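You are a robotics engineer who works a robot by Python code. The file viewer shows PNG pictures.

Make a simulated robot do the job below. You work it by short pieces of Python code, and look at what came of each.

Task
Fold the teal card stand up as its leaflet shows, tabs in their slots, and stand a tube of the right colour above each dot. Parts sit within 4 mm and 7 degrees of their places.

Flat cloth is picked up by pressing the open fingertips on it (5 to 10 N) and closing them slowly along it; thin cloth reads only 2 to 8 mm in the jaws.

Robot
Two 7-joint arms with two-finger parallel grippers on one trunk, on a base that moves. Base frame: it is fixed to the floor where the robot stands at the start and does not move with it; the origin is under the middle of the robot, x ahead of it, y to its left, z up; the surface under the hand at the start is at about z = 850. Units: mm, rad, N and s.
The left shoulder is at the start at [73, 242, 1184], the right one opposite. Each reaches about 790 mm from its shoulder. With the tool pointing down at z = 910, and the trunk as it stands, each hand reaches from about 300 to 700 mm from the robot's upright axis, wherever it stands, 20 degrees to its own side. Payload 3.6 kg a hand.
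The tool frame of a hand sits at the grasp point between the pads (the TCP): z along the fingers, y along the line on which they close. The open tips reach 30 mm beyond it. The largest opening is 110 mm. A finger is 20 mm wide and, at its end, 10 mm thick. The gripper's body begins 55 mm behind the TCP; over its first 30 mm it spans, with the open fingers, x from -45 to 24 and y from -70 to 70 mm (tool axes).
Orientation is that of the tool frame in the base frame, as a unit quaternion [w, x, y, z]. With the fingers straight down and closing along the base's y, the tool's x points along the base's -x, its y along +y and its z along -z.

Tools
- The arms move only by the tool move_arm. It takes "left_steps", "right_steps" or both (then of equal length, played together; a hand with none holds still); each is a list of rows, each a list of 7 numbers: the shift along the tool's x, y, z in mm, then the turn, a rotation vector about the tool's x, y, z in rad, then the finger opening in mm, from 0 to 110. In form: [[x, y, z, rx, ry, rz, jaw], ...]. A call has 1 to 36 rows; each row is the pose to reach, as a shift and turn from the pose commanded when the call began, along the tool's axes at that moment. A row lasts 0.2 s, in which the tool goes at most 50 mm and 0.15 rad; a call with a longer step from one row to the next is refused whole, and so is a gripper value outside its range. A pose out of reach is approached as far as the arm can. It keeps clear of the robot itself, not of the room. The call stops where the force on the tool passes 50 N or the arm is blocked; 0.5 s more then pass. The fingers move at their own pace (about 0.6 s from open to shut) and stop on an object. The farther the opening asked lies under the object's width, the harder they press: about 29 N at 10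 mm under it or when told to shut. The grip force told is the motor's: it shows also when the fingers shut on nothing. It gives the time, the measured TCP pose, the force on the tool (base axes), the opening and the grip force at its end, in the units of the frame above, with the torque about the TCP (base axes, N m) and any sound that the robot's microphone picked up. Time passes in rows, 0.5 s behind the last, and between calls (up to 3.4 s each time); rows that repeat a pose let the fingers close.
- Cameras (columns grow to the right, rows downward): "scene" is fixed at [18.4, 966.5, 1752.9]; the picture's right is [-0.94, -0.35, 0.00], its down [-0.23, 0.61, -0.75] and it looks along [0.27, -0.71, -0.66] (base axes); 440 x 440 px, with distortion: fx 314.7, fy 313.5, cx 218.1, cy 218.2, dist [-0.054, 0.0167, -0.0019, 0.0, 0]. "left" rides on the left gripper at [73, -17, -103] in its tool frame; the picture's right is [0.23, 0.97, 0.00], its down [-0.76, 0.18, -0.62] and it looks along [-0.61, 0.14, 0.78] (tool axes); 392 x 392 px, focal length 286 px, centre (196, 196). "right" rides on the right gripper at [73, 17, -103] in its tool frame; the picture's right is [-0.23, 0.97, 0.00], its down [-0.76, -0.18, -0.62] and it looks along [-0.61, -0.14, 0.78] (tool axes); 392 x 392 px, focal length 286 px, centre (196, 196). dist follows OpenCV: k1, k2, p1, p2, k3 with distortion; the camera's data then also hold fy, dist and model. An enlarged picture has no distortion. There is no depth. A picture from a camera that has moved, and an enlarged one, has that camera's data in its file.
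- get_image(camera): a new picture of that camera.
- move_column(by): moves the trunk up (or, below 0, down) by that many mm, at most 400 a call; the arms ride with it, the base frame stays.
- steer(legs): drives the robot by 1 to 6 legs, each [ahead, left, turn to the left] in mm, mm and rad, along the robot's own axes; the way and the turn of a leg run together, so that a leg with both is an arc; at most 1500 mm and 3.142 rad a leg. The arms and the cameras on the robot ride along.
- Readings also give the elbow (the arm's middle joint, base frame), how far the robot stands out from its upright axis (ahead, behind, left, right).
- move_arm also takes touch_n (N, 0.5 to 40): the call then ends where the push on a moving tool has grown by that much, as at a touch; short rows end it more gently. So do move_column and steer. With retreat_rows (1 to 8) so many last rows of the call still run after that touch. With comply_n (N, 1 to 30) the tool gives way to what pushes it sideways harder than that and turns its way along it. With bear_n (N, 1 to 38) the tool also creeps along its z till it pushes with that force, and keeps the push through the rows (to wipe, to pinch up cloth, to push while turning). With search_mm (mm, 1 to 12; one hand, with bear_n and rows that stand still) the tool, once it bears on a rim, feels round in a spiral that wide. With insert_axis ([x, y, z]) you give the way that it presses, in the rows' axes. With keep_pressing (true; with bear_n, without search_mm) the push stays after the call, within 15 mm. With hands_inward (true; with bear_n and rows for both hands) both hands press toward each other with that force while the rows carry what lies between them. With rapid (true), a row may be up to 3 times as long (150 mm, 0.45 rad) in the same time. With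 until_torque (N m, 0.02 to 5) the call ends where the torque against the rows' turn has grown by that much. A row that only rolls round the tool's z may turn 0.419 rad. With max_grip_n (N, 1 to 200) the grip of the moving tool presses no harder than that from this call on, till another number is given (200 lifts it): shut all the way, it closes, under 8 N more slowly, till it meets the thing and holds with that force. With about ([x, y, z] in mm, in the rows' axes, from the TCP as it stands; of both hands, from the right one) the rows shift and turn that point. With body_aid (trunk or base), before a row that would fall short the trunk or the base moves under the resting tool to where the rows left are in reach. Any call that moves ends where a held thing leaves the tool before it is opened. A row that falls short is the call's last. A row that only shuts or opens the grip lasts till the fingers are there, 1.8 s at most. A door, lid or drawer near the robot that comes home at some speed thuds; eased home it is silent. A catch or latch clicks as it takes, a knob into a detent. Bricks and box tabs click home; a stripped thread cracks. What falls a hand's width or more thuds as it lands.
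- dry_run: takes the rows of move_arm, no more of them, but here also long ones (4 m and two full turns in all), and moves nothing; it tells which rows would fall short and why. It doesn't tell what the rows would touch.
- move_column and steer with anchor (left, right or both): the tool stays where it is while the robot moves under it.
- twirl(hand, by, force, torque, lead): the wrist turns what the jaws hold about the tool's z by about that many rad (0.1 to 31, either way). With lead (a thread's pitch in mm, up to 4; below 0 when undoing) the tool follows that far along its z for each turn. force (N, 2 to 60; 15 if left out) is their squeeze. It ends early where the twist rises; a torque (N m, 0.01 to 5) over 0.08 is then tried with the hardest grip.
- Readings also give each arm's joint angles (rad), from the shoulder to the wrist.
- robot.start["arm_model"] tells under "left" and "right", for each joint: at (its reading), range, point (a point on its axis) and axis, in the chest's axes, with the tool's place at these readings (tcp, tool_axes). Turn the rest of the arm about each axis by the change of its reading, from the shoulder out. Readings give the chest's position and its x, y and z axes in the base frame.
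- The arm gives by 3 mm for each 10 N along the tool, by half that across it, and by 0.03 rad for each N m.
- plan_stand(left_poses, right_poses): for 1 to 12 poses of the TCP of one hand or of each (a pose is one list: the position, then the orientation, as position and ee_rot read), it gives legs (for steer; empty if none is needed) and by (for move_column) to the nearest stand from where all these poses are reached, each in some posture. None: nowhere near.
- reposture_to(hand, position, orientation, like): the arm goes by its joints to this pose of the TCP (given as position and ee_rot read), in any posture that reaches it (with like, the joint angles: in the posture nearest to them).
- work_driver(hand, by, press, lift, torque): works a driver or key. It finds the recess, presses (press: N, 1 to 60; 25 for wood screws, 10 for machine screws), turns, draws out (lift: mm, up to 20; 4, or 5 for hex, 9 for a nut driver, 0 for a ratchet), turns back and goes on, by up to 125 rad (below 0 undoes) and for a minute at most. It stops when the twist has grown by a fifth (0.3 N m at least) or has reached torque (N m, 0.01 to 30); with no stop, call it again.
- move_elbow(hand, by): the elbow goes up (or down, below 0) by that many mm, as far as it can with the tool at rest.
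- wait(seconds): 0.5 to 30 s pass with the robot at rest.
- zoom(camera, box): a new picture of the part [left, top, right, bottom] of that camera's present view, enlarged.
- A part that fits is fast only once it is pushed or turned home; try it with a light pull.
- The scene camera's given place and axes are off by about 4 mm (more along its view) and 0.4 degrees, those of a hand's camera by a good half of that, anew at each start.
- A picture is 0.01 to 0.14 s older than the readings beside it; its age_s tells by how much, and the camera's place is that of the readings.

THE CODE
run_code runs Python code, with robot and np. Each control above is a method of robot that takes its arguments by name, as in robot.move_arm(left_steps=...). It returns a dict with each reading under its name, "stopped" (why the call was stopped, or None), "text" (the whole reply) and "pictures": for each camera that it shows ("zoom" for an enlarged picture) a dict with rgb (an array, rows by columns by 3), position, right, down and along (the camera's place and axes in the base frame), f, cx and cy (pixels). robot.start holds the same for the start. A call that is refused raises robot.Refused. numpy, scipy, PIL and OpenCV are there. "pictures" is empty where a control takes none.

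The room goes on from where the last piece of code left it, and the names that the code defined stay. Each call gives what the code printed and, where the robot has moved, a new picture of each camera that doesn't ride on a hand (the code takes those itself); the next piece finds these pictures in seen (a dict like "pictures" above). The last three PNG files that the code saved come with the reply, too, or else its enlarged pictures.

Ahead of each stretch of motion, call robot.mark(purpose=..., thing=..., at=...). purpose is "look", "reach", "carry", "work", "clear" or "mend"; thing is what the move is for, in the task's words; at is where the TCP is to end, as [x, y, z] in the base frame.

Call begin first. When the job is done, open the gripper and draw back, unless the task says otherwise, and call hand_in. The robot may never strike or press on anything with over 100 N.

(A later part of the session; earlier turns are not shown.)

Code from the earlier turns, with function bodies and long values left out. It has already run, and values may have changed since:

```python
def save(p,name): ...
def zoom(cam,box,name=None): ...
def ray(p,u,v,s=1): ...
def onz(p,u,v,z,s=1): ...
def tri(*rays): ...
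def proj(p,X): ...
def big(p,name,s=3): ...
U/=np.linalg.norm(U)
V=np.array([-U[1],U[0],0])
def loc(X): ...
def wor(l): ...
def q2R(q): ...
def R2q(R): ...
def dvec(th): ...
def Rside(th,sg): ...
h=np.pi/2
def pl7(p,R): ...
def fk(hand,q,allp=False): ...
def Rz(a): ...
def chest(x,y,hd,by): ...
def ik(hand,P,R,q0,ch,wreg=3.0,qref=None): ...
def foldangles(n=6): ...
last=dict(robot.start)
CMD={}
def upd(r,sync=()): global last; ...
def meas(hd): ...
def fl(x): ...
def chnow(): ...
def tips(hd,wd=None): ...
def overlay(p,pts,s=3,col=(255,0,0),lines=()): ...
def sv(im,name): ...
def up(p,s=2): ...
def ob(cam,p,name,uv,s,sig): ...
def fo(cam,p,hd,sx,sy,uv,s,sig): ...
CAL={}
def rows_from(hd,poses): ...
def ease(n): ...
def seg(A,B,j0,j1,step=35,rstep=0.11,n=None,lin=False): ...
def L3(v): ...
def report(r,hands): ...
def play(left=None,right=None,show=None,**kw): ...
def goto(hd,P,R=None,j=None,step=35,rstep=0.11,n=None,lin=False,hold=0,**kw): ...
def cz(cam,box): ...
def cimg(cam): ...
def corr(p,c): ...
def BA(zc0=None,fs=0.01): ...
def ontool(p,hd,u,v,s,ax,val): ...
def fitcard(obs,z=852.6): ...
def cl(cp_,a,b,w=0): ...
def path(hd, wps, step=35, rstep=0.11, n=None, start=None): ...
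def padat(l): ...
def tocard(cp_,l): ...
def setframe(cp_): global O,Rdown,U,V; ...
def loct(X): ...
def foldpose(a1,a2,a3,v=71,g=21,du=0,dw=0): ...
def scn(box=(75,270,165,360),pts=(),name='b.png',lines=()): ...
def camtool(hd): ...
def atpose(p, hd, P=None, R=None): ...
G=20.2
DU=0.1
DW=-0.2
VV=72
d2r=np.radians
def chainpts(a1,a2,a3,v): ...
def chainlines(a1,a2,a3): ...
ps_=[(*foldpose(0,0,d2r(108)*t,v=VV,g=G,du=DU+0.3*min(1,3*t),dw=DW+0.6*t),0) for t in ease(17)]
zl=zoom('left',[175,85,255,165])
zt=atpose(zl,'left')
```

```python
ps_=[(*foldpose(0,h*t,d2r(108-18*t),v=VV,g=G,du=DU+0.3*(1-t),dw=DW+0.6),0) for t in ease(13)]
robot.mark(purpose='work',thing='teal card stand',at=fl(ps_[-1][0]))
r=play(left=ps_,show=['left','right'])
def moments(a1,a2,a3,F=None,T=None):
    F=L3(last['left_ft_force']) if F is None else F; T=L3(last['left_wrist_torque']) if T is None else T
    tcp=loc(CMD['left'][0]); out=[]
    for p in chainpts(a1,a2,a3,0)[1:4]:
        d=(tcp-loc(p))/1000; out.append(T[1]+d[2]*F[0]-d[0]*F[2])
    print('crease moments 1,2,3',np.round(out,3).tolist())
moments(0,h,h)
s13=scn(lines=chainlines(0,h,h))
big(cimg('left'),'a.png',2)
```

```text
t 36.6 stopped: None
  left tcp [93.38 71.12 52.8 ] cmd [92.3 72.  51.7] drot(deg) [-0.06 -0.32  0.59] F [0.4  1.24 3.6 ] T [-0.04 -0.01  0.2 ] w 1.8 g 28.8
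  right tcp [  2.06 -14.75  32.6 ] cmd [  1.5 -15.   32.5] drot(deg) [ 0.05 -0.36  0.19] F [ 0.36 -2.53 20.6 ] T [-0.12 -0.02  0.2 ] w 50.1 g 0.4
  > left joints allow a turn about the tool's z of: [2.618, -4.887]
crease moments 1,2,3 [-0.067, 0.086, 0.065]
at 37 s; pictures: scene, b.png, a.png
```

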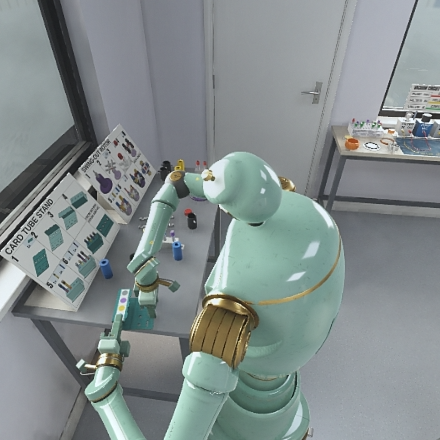

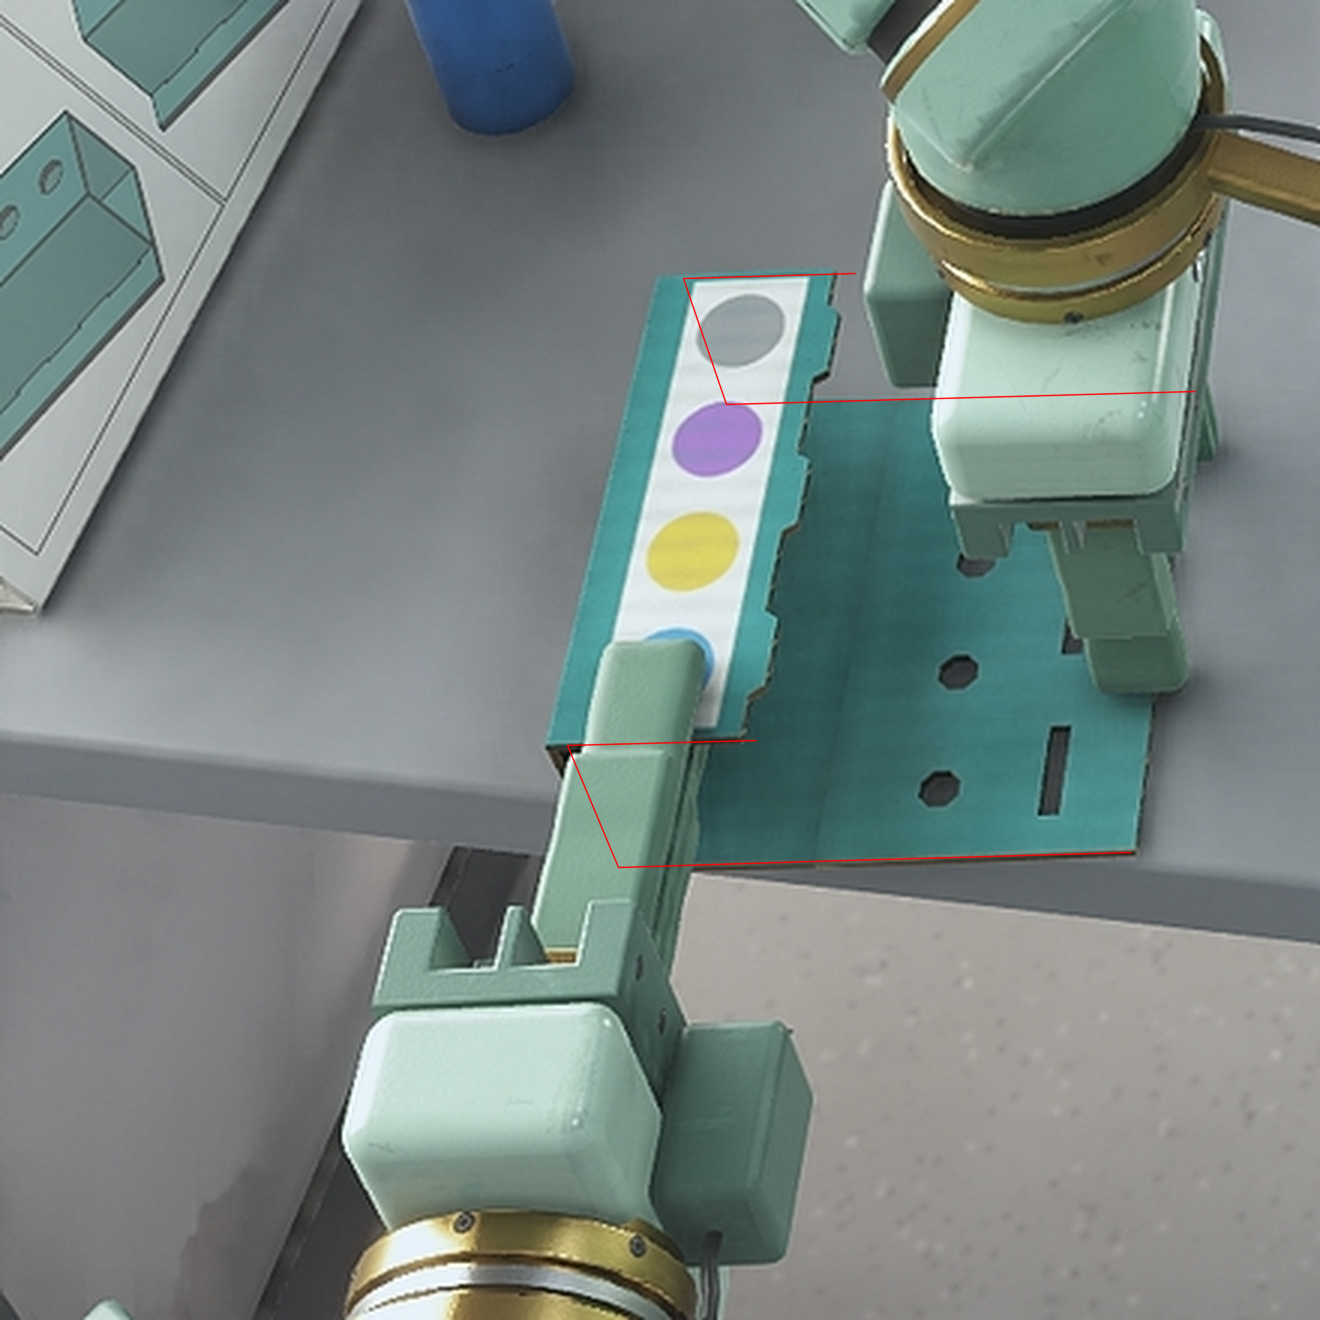

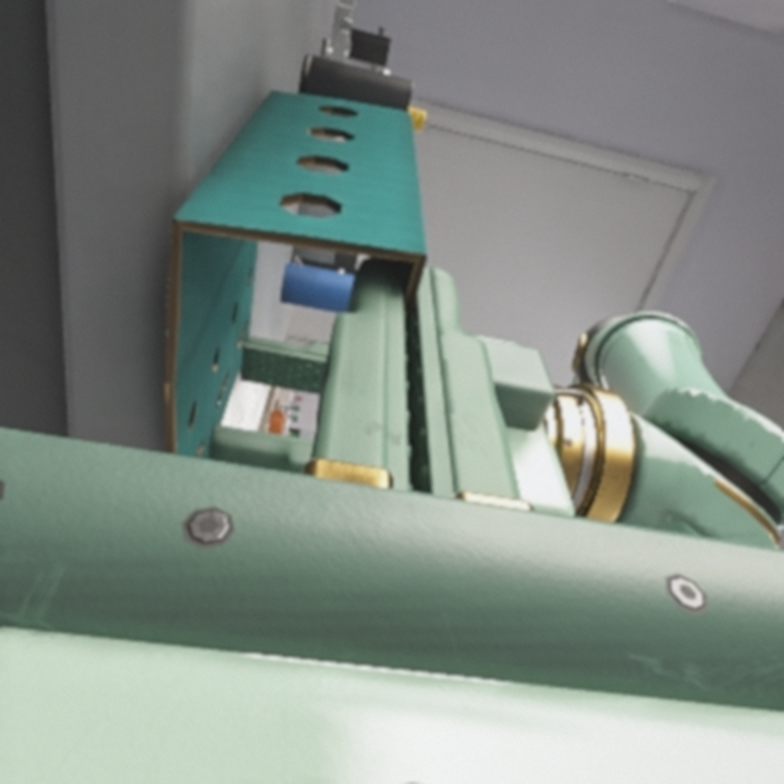

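```python
zl=zoom('left',[175,85,255,165]); zt=atpose(zl,'left')
sv(overlay(zt,[[21,-1.25,12],[21,1.25,12],[10,-1.25,12],[10,1.25,12],[10,-1.25,30]],3),'a.png')
P,R=CMD['left']
s14=scn(box=(100,295,150,345),pts=[P+R@np.array([sx*10,y,z]) for sx in(-1,1) for y in(1,11) for z in(30,7)],lines=chainlines(0,h,h))
pr14=cimg('right'); sv(overlay(pr14,[],3,lines=chainlines(0,h,h)),'c.png')
print(last['left_joint angles'])
```

```text
[0.155, 0.88, -0.508, 1.847, -0.761, 0.754, -0.504]
at 37 s; pictures: a.png, b.png, c.png
```

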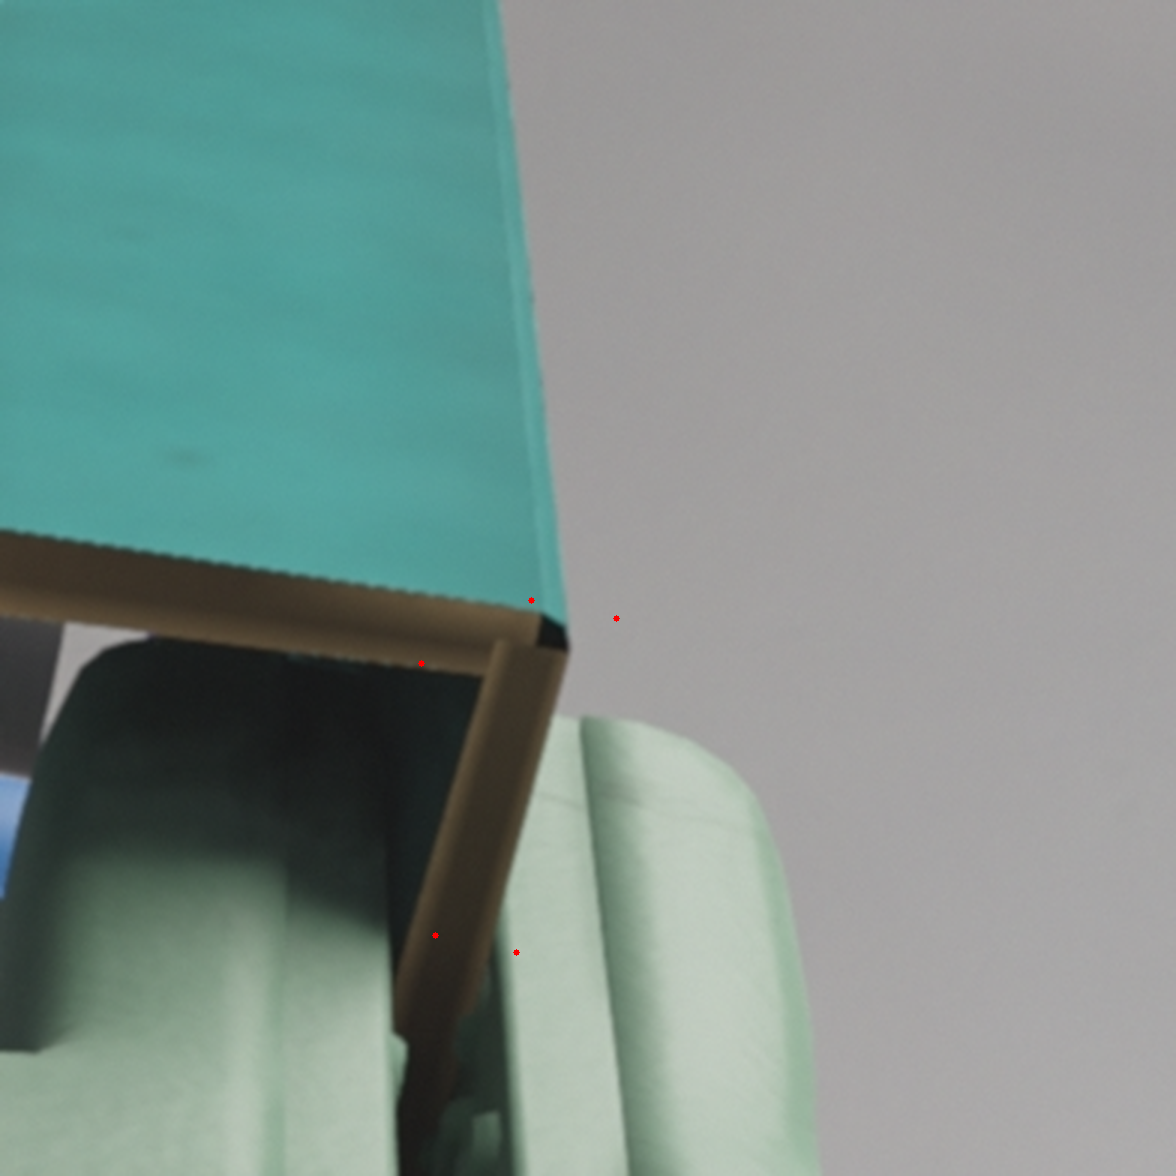

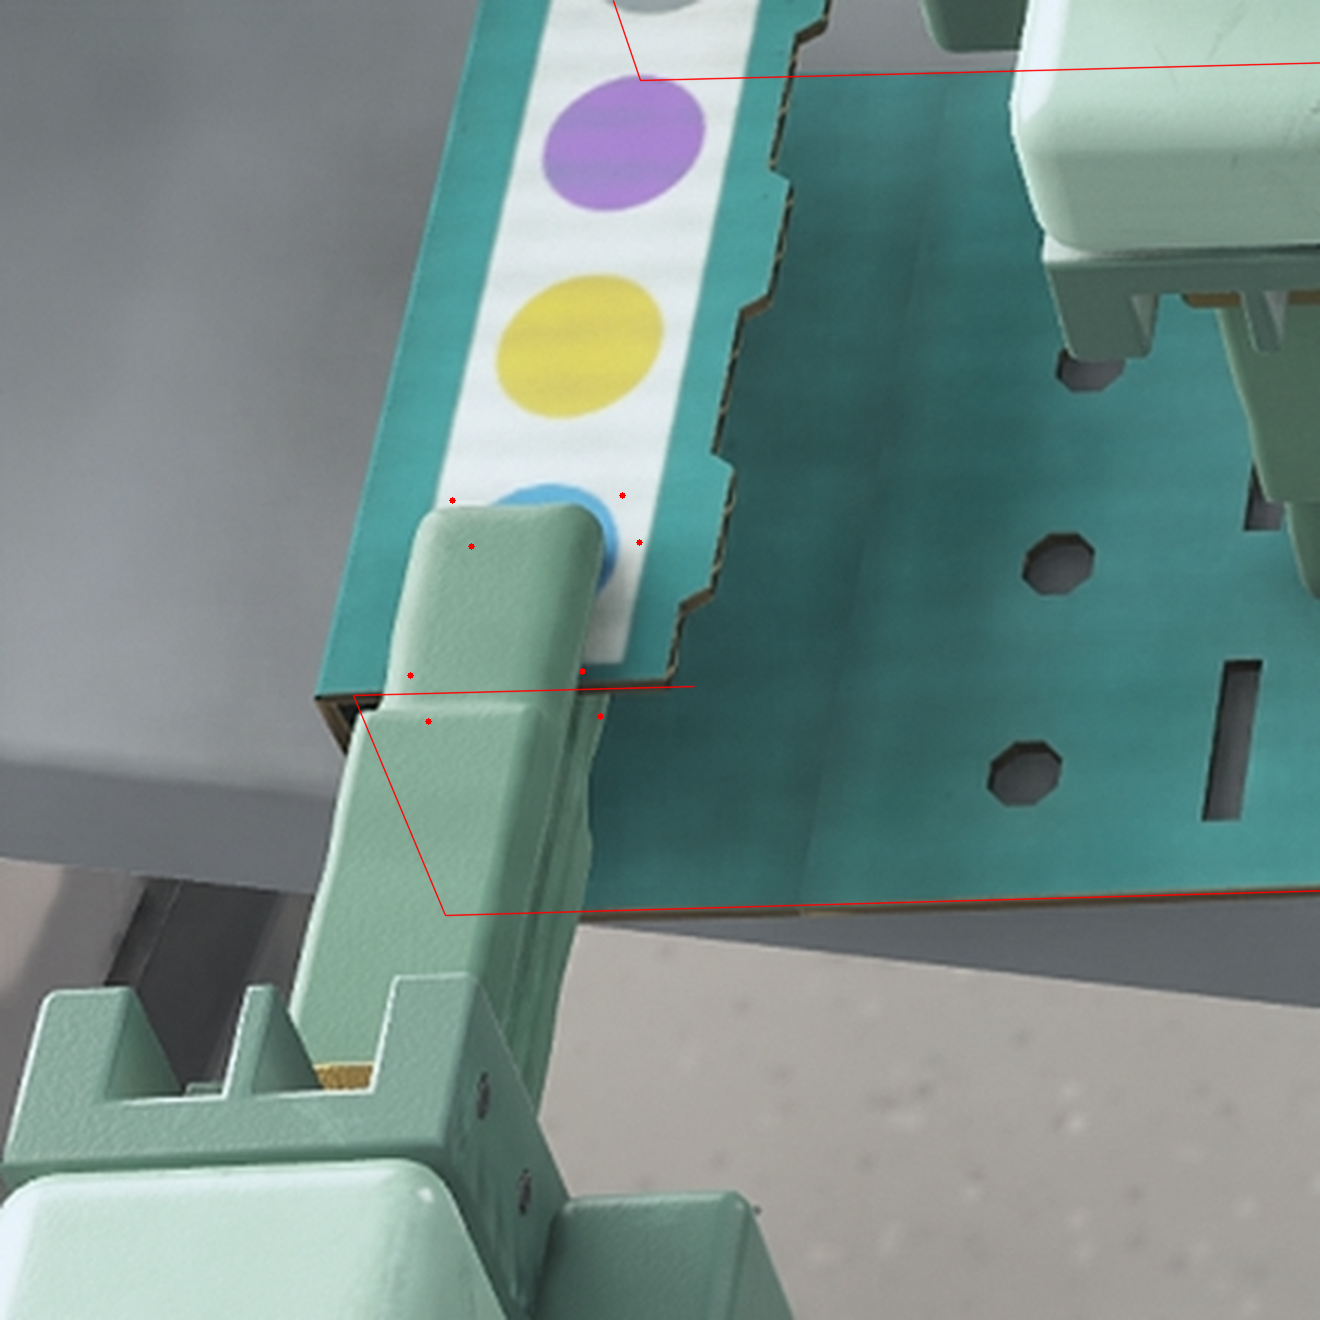

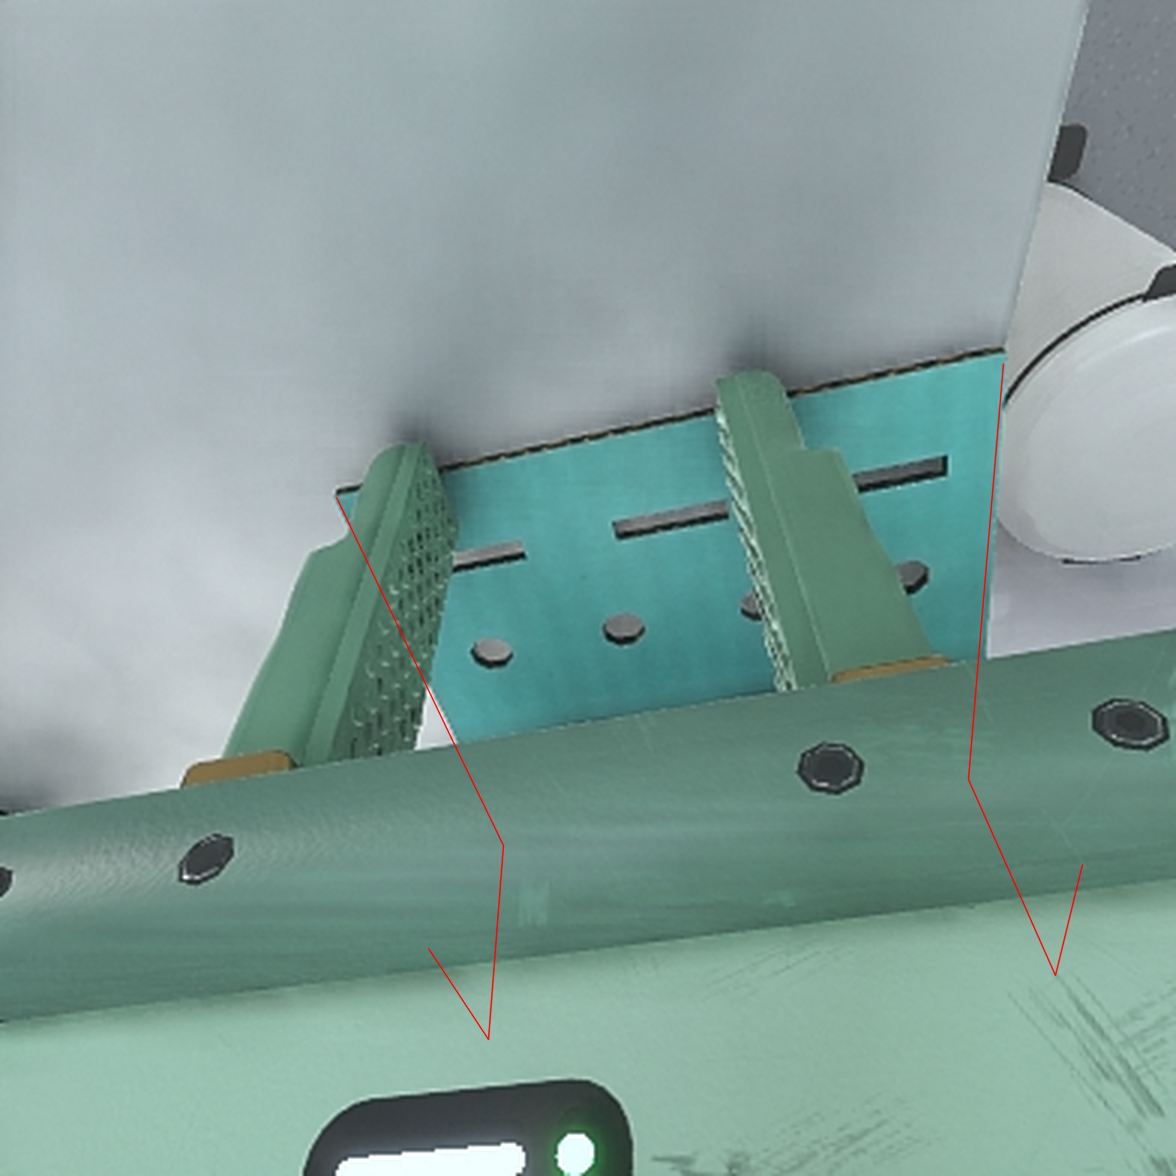

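```python
YAW=d2r(0.35)
def fp(a1,a2,a3,du,dw,yaw=YAW):
    P,R=foldpose(a1,a2,a3,v=VV,g=G,du=du,dw=dw); return P,Rz(yaw)@R
ps_=[(*fp(d2r(81)*t,h,h,DU-1.0*t,DW+0.6,YAW*min(1,3*t)),0) for t in ease(14)]
robot.mark(purpose='work',thing='teal card stand',at=fl(fp(h,h,h,-1,0)[0]))
r=play(left=ps_,show=['left','right'])
A=(d2r(81),h,h); moments(*A)
s15=scn(box=(115,290,165,340),lines=chainlines(*A))
pl15=cz('left',[110,60,330,280]); sv(overlay(pl15,[],3,lines=chainlines(*A)),'a.png')
pr15=cz('right',[110,70,345,305]); sv(overlay(pr15,[],3,lines=chainlines(*A)),'c.png')
```

```text
t 39.8 stopped: None
  left tcp [23.16 71.84 32.2 ] cmd [23.19 72.   31.45] drot(deg) [-0.02 -0.16  0.2 ] F [1.27 2.83 0.3 ] T [ 0.05  0.08 -0.02] w 1.8 g 28.7
  right tcp [  1.48 -13.    32.8 ] cmd [  1.5 -15.   32.5] drot(deg) [-0.04 -0.22 -0.03] F [-0.71 -2.52 20.2 ] T [-0.09 -0.08  0.13] w 50.1 g 0.4
  > left joints allow a turn about the tool's z of: [1.222, -6.283]
crease moments 1,2,3 [0.128, 0.077, 0.052]
at 40 s; pictures: scene, b.png, a.png, c.png
```

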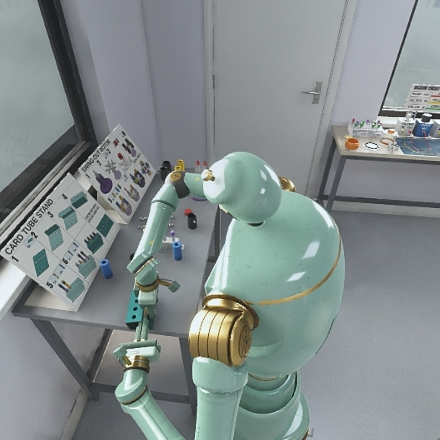

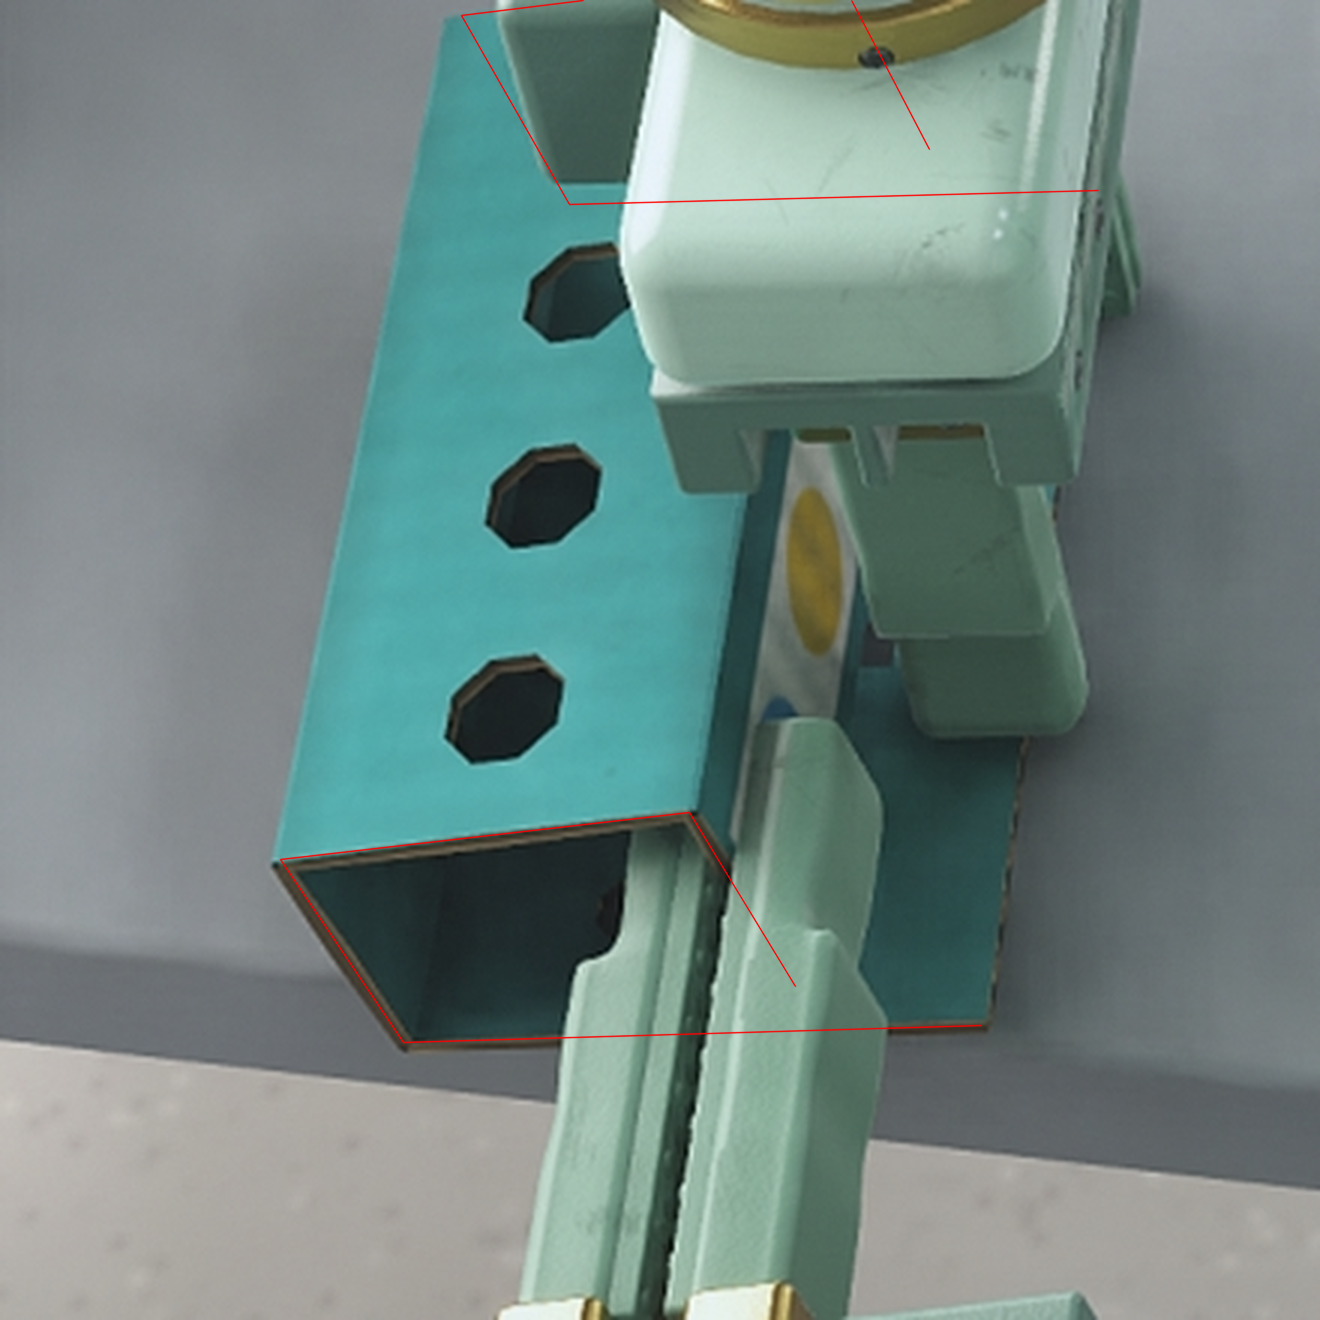

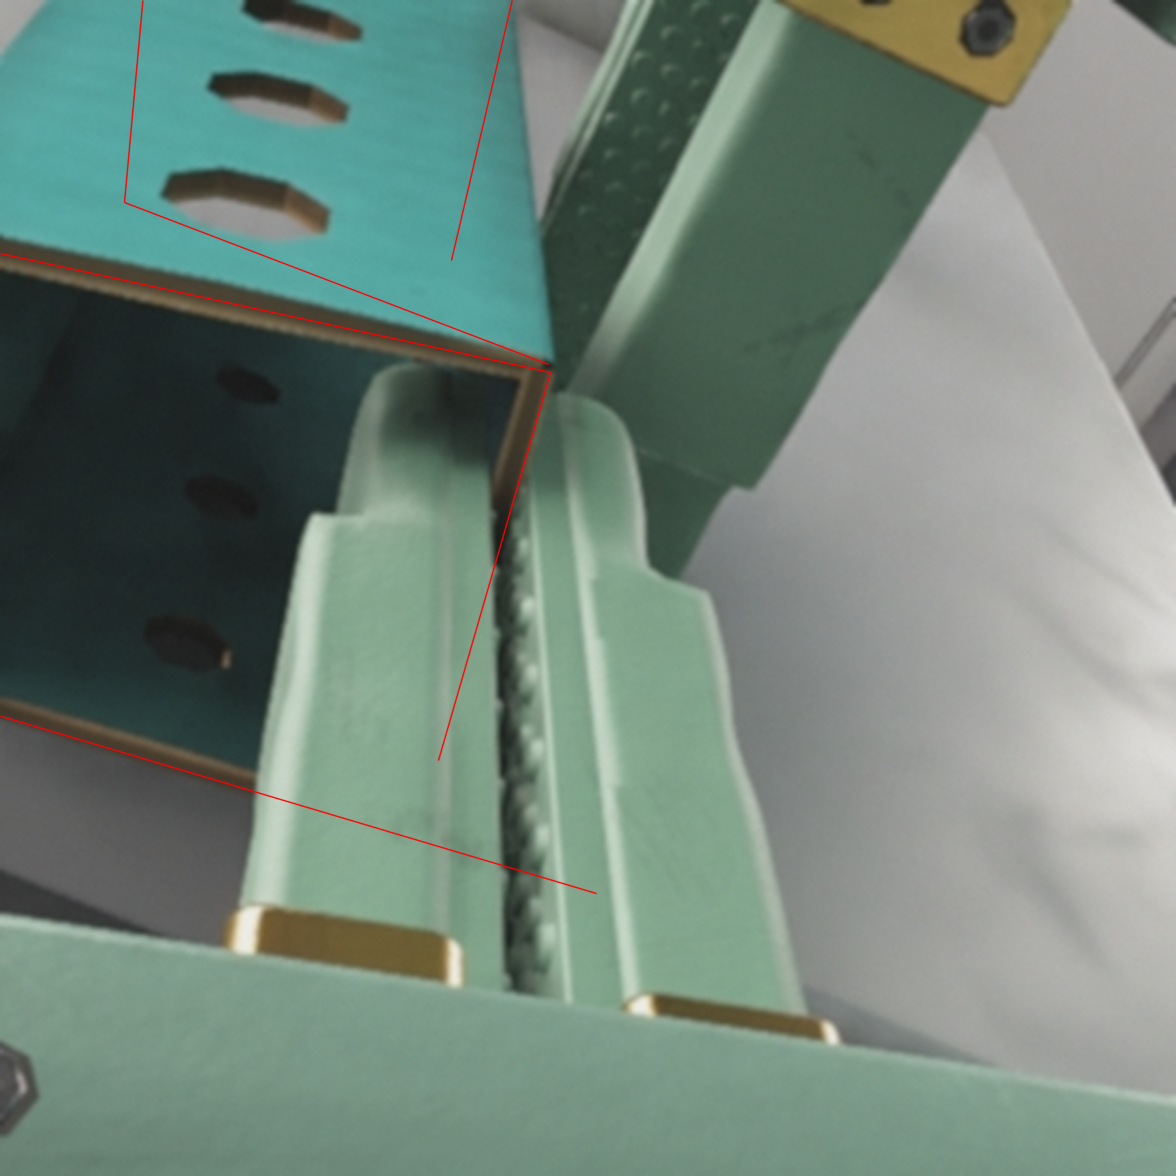

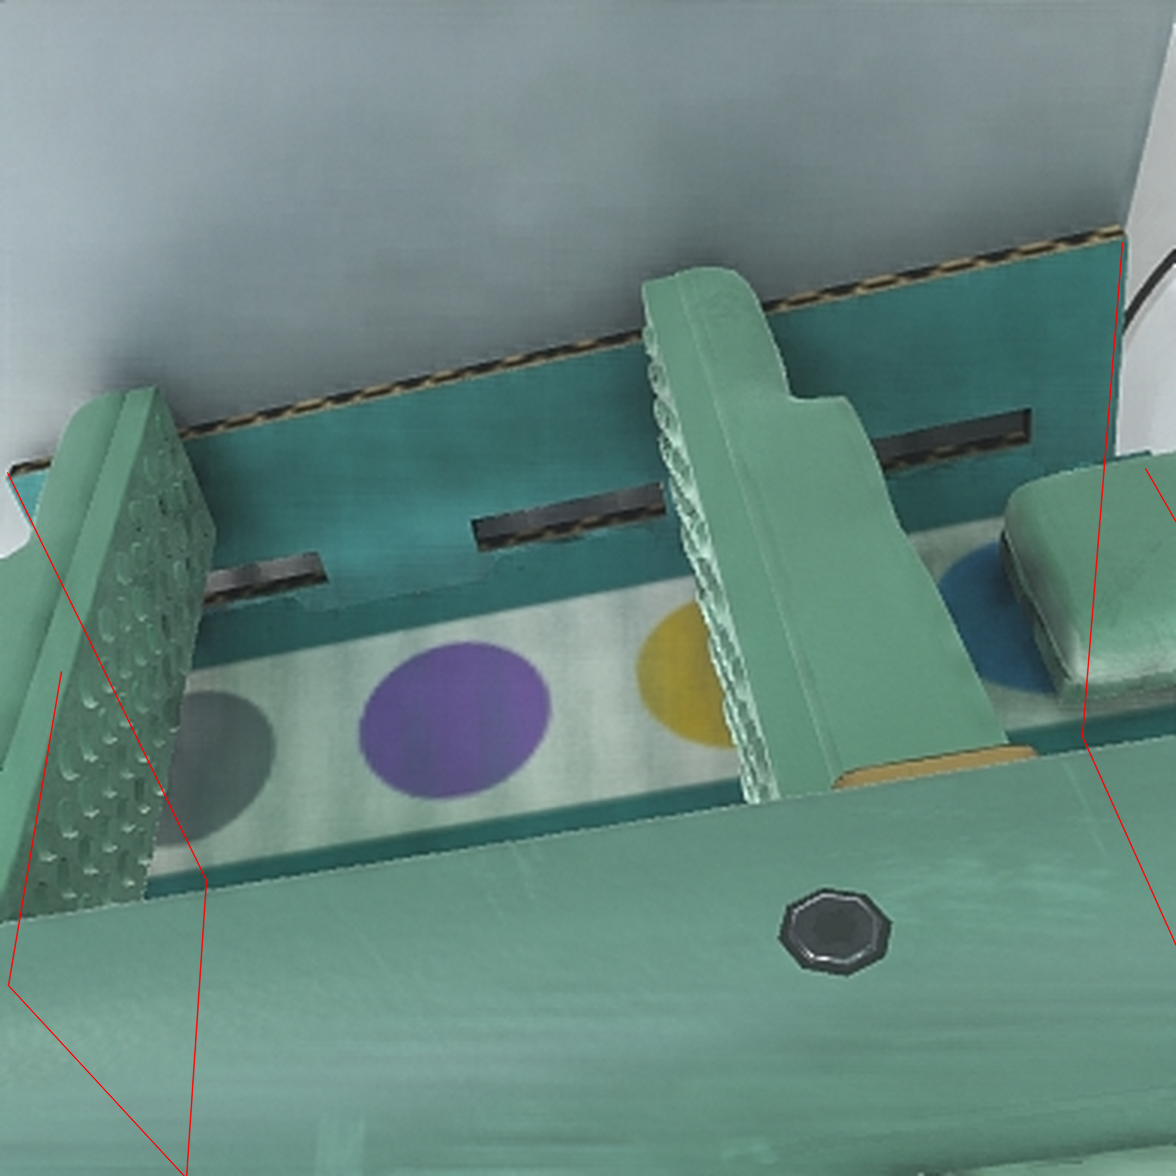

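```python
def onplane(p,u,v,s,ax,val):
    o,d=ray(p,u,v,s); o=loc(o); d=L3(d); return o+d*(val-o[ax])/d[ax]
print('slot',[onplane(pr15,*uv,3,2,2.6) for uv in [(471,520),(479,552),(1031,408),(1030,442)]])
cL=onplane(pr15,1126,238,3,2,2.6); cL2=onplane(pr15,1114,450,3,2,2.6); print('corner',cL,cL2)
print('wall corner',onplane(pr15,1149,451,3,1,cL2[1]))
for w in (7.5,8.5,9.5): print('tab',onplane(pr15,497,561,3,2,w),onplane(pr15,488,578,3,2,w+3),onplane(pr15,1149,451,3,2,w+3))
z=cz('right',[190,150,260,220]); im=z['rgb'].astype(float); im=np.clip((im-im.min())/(np.percentile(im,90)-im.min())*255,0,255).astype(np.uint8); z['rgb']=im
def tabl(A,du=0):
    c3=chainpts(*A,0)[3]; d=dvec(sum(A)); n=dvec(sum(A)-h); out=[]
    pts=[(40,-30),(40,-9.8),(43,-8.2),(43,8.2),(40,9.8),(40,30)]
    q=[c3+a*d+b*V+1.25*n+du*U for a,b in pts]; return list(zip(q,q[1:]))
sv(overlay(z,[],3,lines=tabl(A)),'a.png')
```

```text
slot [array([ 17.32, -10.23,   2.6 ]), array([ 21.92, -10.24,   2.6 ]), array([16.86, 51.75,  2.6 ]), array([21.25, 51.8 ,  2.6 ])]
corner [-1.   60.33  2.6 ] [24.45 60.93  2.6 ]
wall corner [19.2  60.93 11.09]
tab [20.11 -7.99  7.5 ] [19.99 -9.13 10.5 ] [19.63 61.19 10.5 ]
tab [19.39 -7.9   8.5 ] [19.25 -9.03 11.5 ] [18.89 60.74 11.5 ]
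tab [18.66 -7.81  9.5 ] [18.5  -8.92 12.5 ] [18.15 60.3  12.5 ]
at 40 s; pictures: a.png
```

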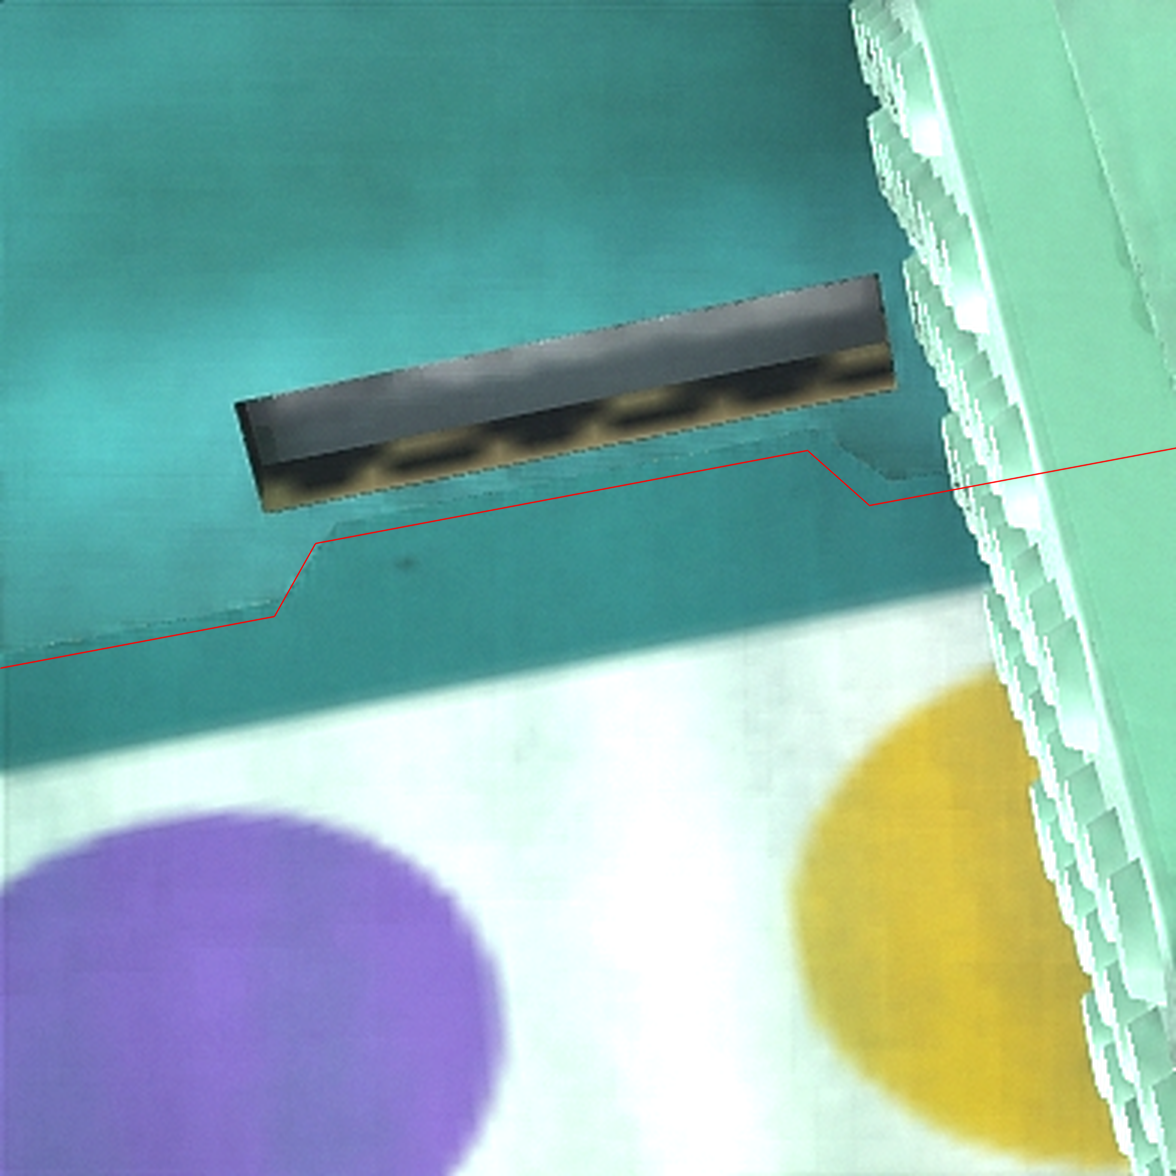

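```python
ps_=[(*fp(d2r(a),h,h,DU+du,DW+dw),0) for a,du,dw in [(83.5,-1.3,0.6),(86,-1.6,0.6),(88,-1.6,0.6),(90,-1.6,0.6),(90,-1.6,-0.4),(90,-1.6,-1.2)]]
r=play(left=ps_,show=['left','right'],touch_n=10)
A=(h,h,h); moments(*A)
s16=scn(box=(115,290,165,340),lines=chainlines(*A))
pr16=cz('right',[110,70,345,305]); sv(overlay(pr16,[],3),'c.png')
def bright(z,q=90):
    im=z['rgb'].astype(float); z=dict(z); z['rgb']=np.clip((im-im.min())/(np.percentile(im,q)-im.min())*255,0,255).astype(np.uint8); return z
sv(overlay(bright(cz('right',[190,140,260,210])),[],3),'a.png')
```

```text
t 41.2 stopped: None
  left tcp [17.83 71.77 23.5 ] cmd [18.5 72.  22.1] drot(deg) [-0.14  0.2   0.02] F [-0.51 -0.44  6.2 ] T [ 0.09 -0.05  0.08] w 1.8 g 29.5
  right tcp [  1.48 -13.    32.8 ] cmd [  1.5 -15.   32.5] drot(deg) [ 0.07 -0.25 -0.03] F [-0.05  0.13 18.5 ] T [-0.09 -0.04  0.06] w 50.1 g 0.6
  > left joints allow a turn about the tool's z of: [1.047, -6.283]
  > heard: click, click, click
crease moments 1,2,3 [0.261, 0.283, -0.027]
at 41 s; pictures: scene, b.png, c.png, a.png
```

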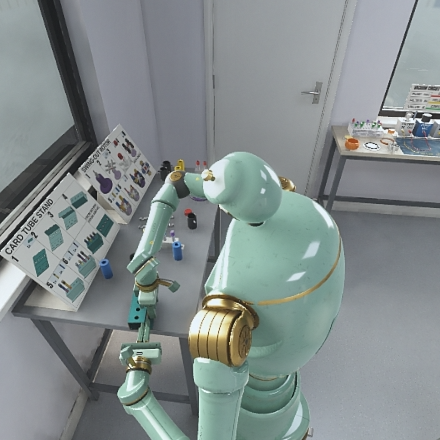

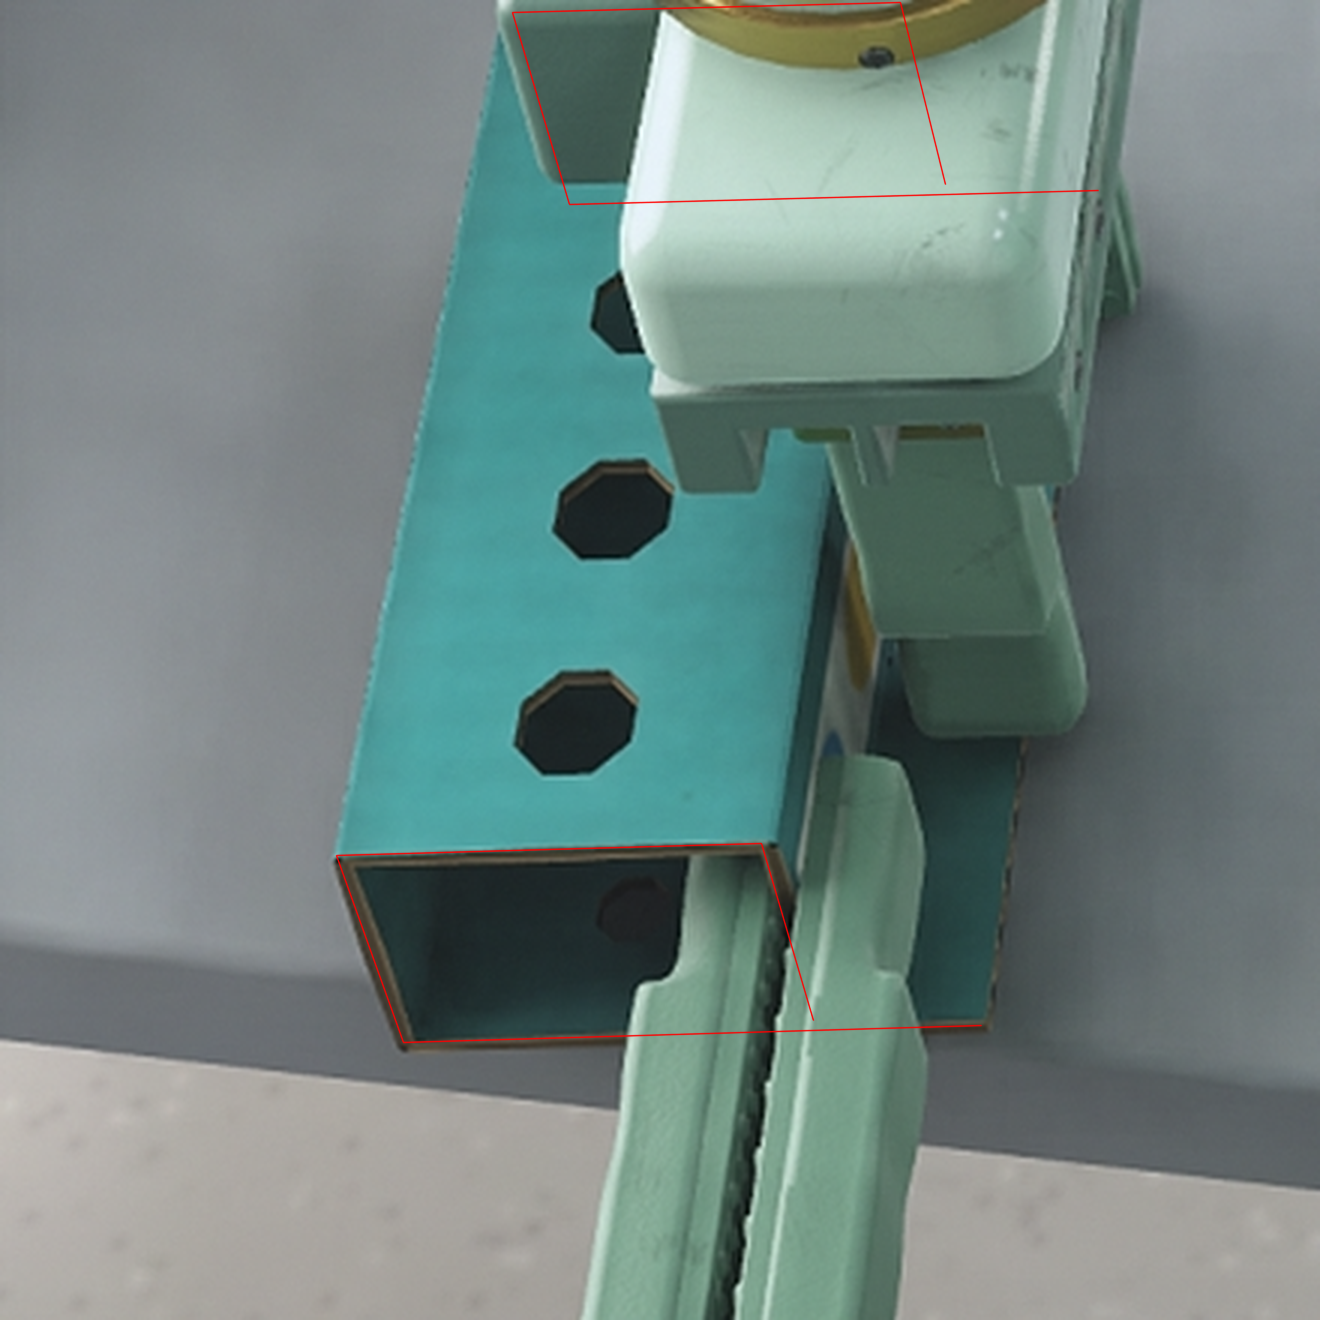

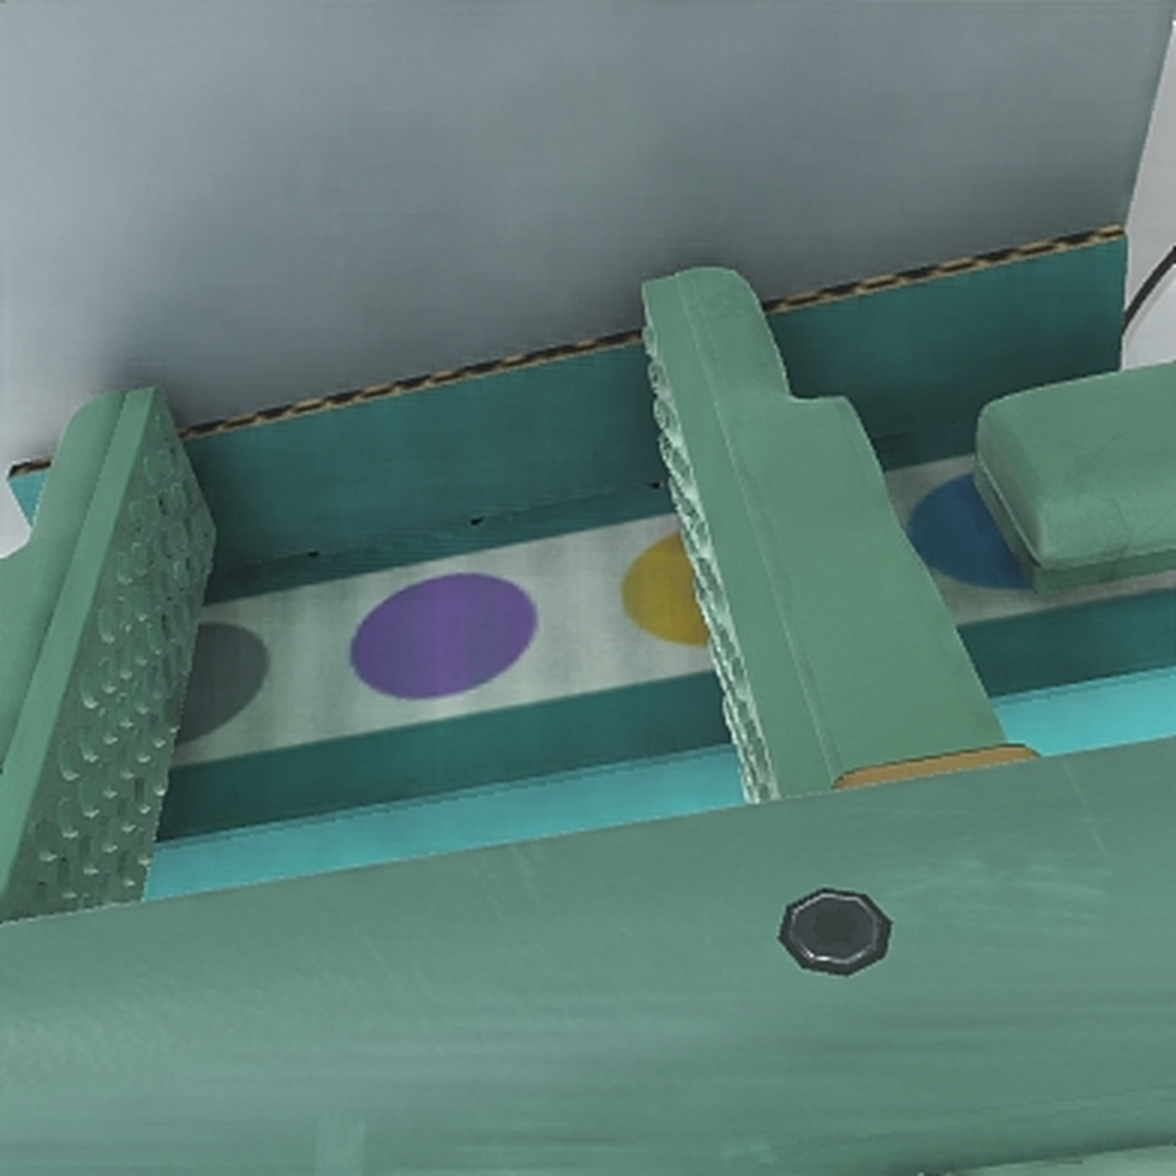

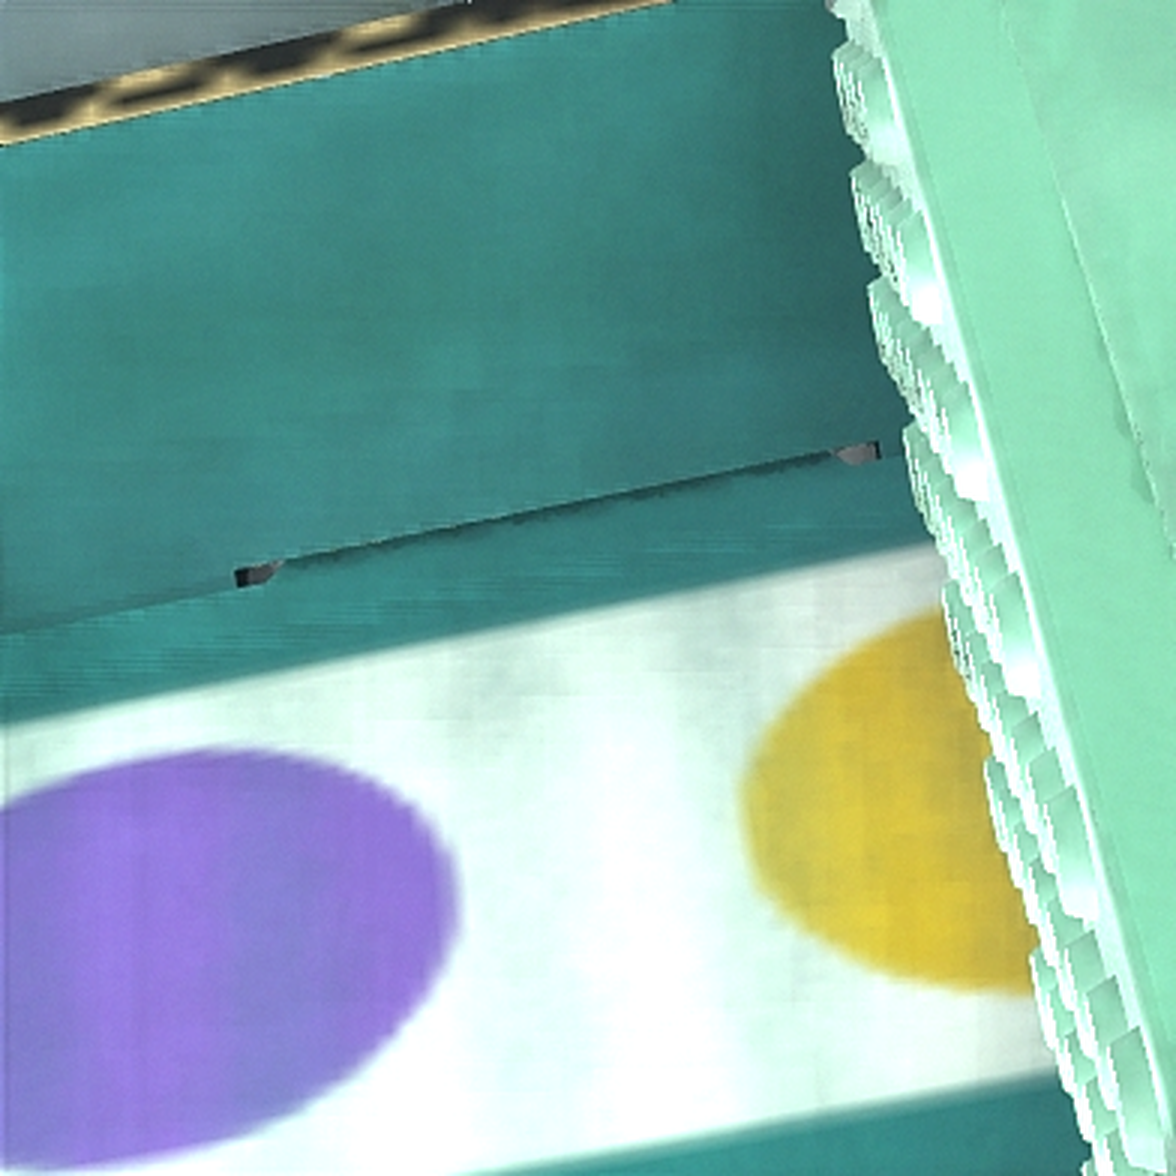

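```python
P,R=fp(h,h,h,DU-1.6,DW+0.4)
robot.mark(purpose='work',thing='teal card stand',at=fl(P))
r=play(left=[(P,R,0)]*2,show=['left','right'])
sv(overlay(bright(cz('right',[190,140,260,210])),[],3),'a.png')
```

```text
t 41.7 stopped: None
  left tcp [17.83 71.77 23.4 ] cmd [18.5 72.  23.7] drot(deg) [-0.09  0.13  0.09] F [-1.52 -0.02  0.7 ] T [0.05 0.01 0.  ] w 1.8 g 28.8
  right tcp [  1.52 -12.91  32.8 ] cmd [  1.5 -15.   32.5] drot(deg) [ 0.07 -0.25 -0.15] F [-0.72 -1.22 19.9 ] T [-0.12 -0.05  0.06] w 50.1 g 0.6
  > left joints allow a turn about the tool's z of: [1.047, -6.283]
at 42 s; pictures: scene, a.png
```

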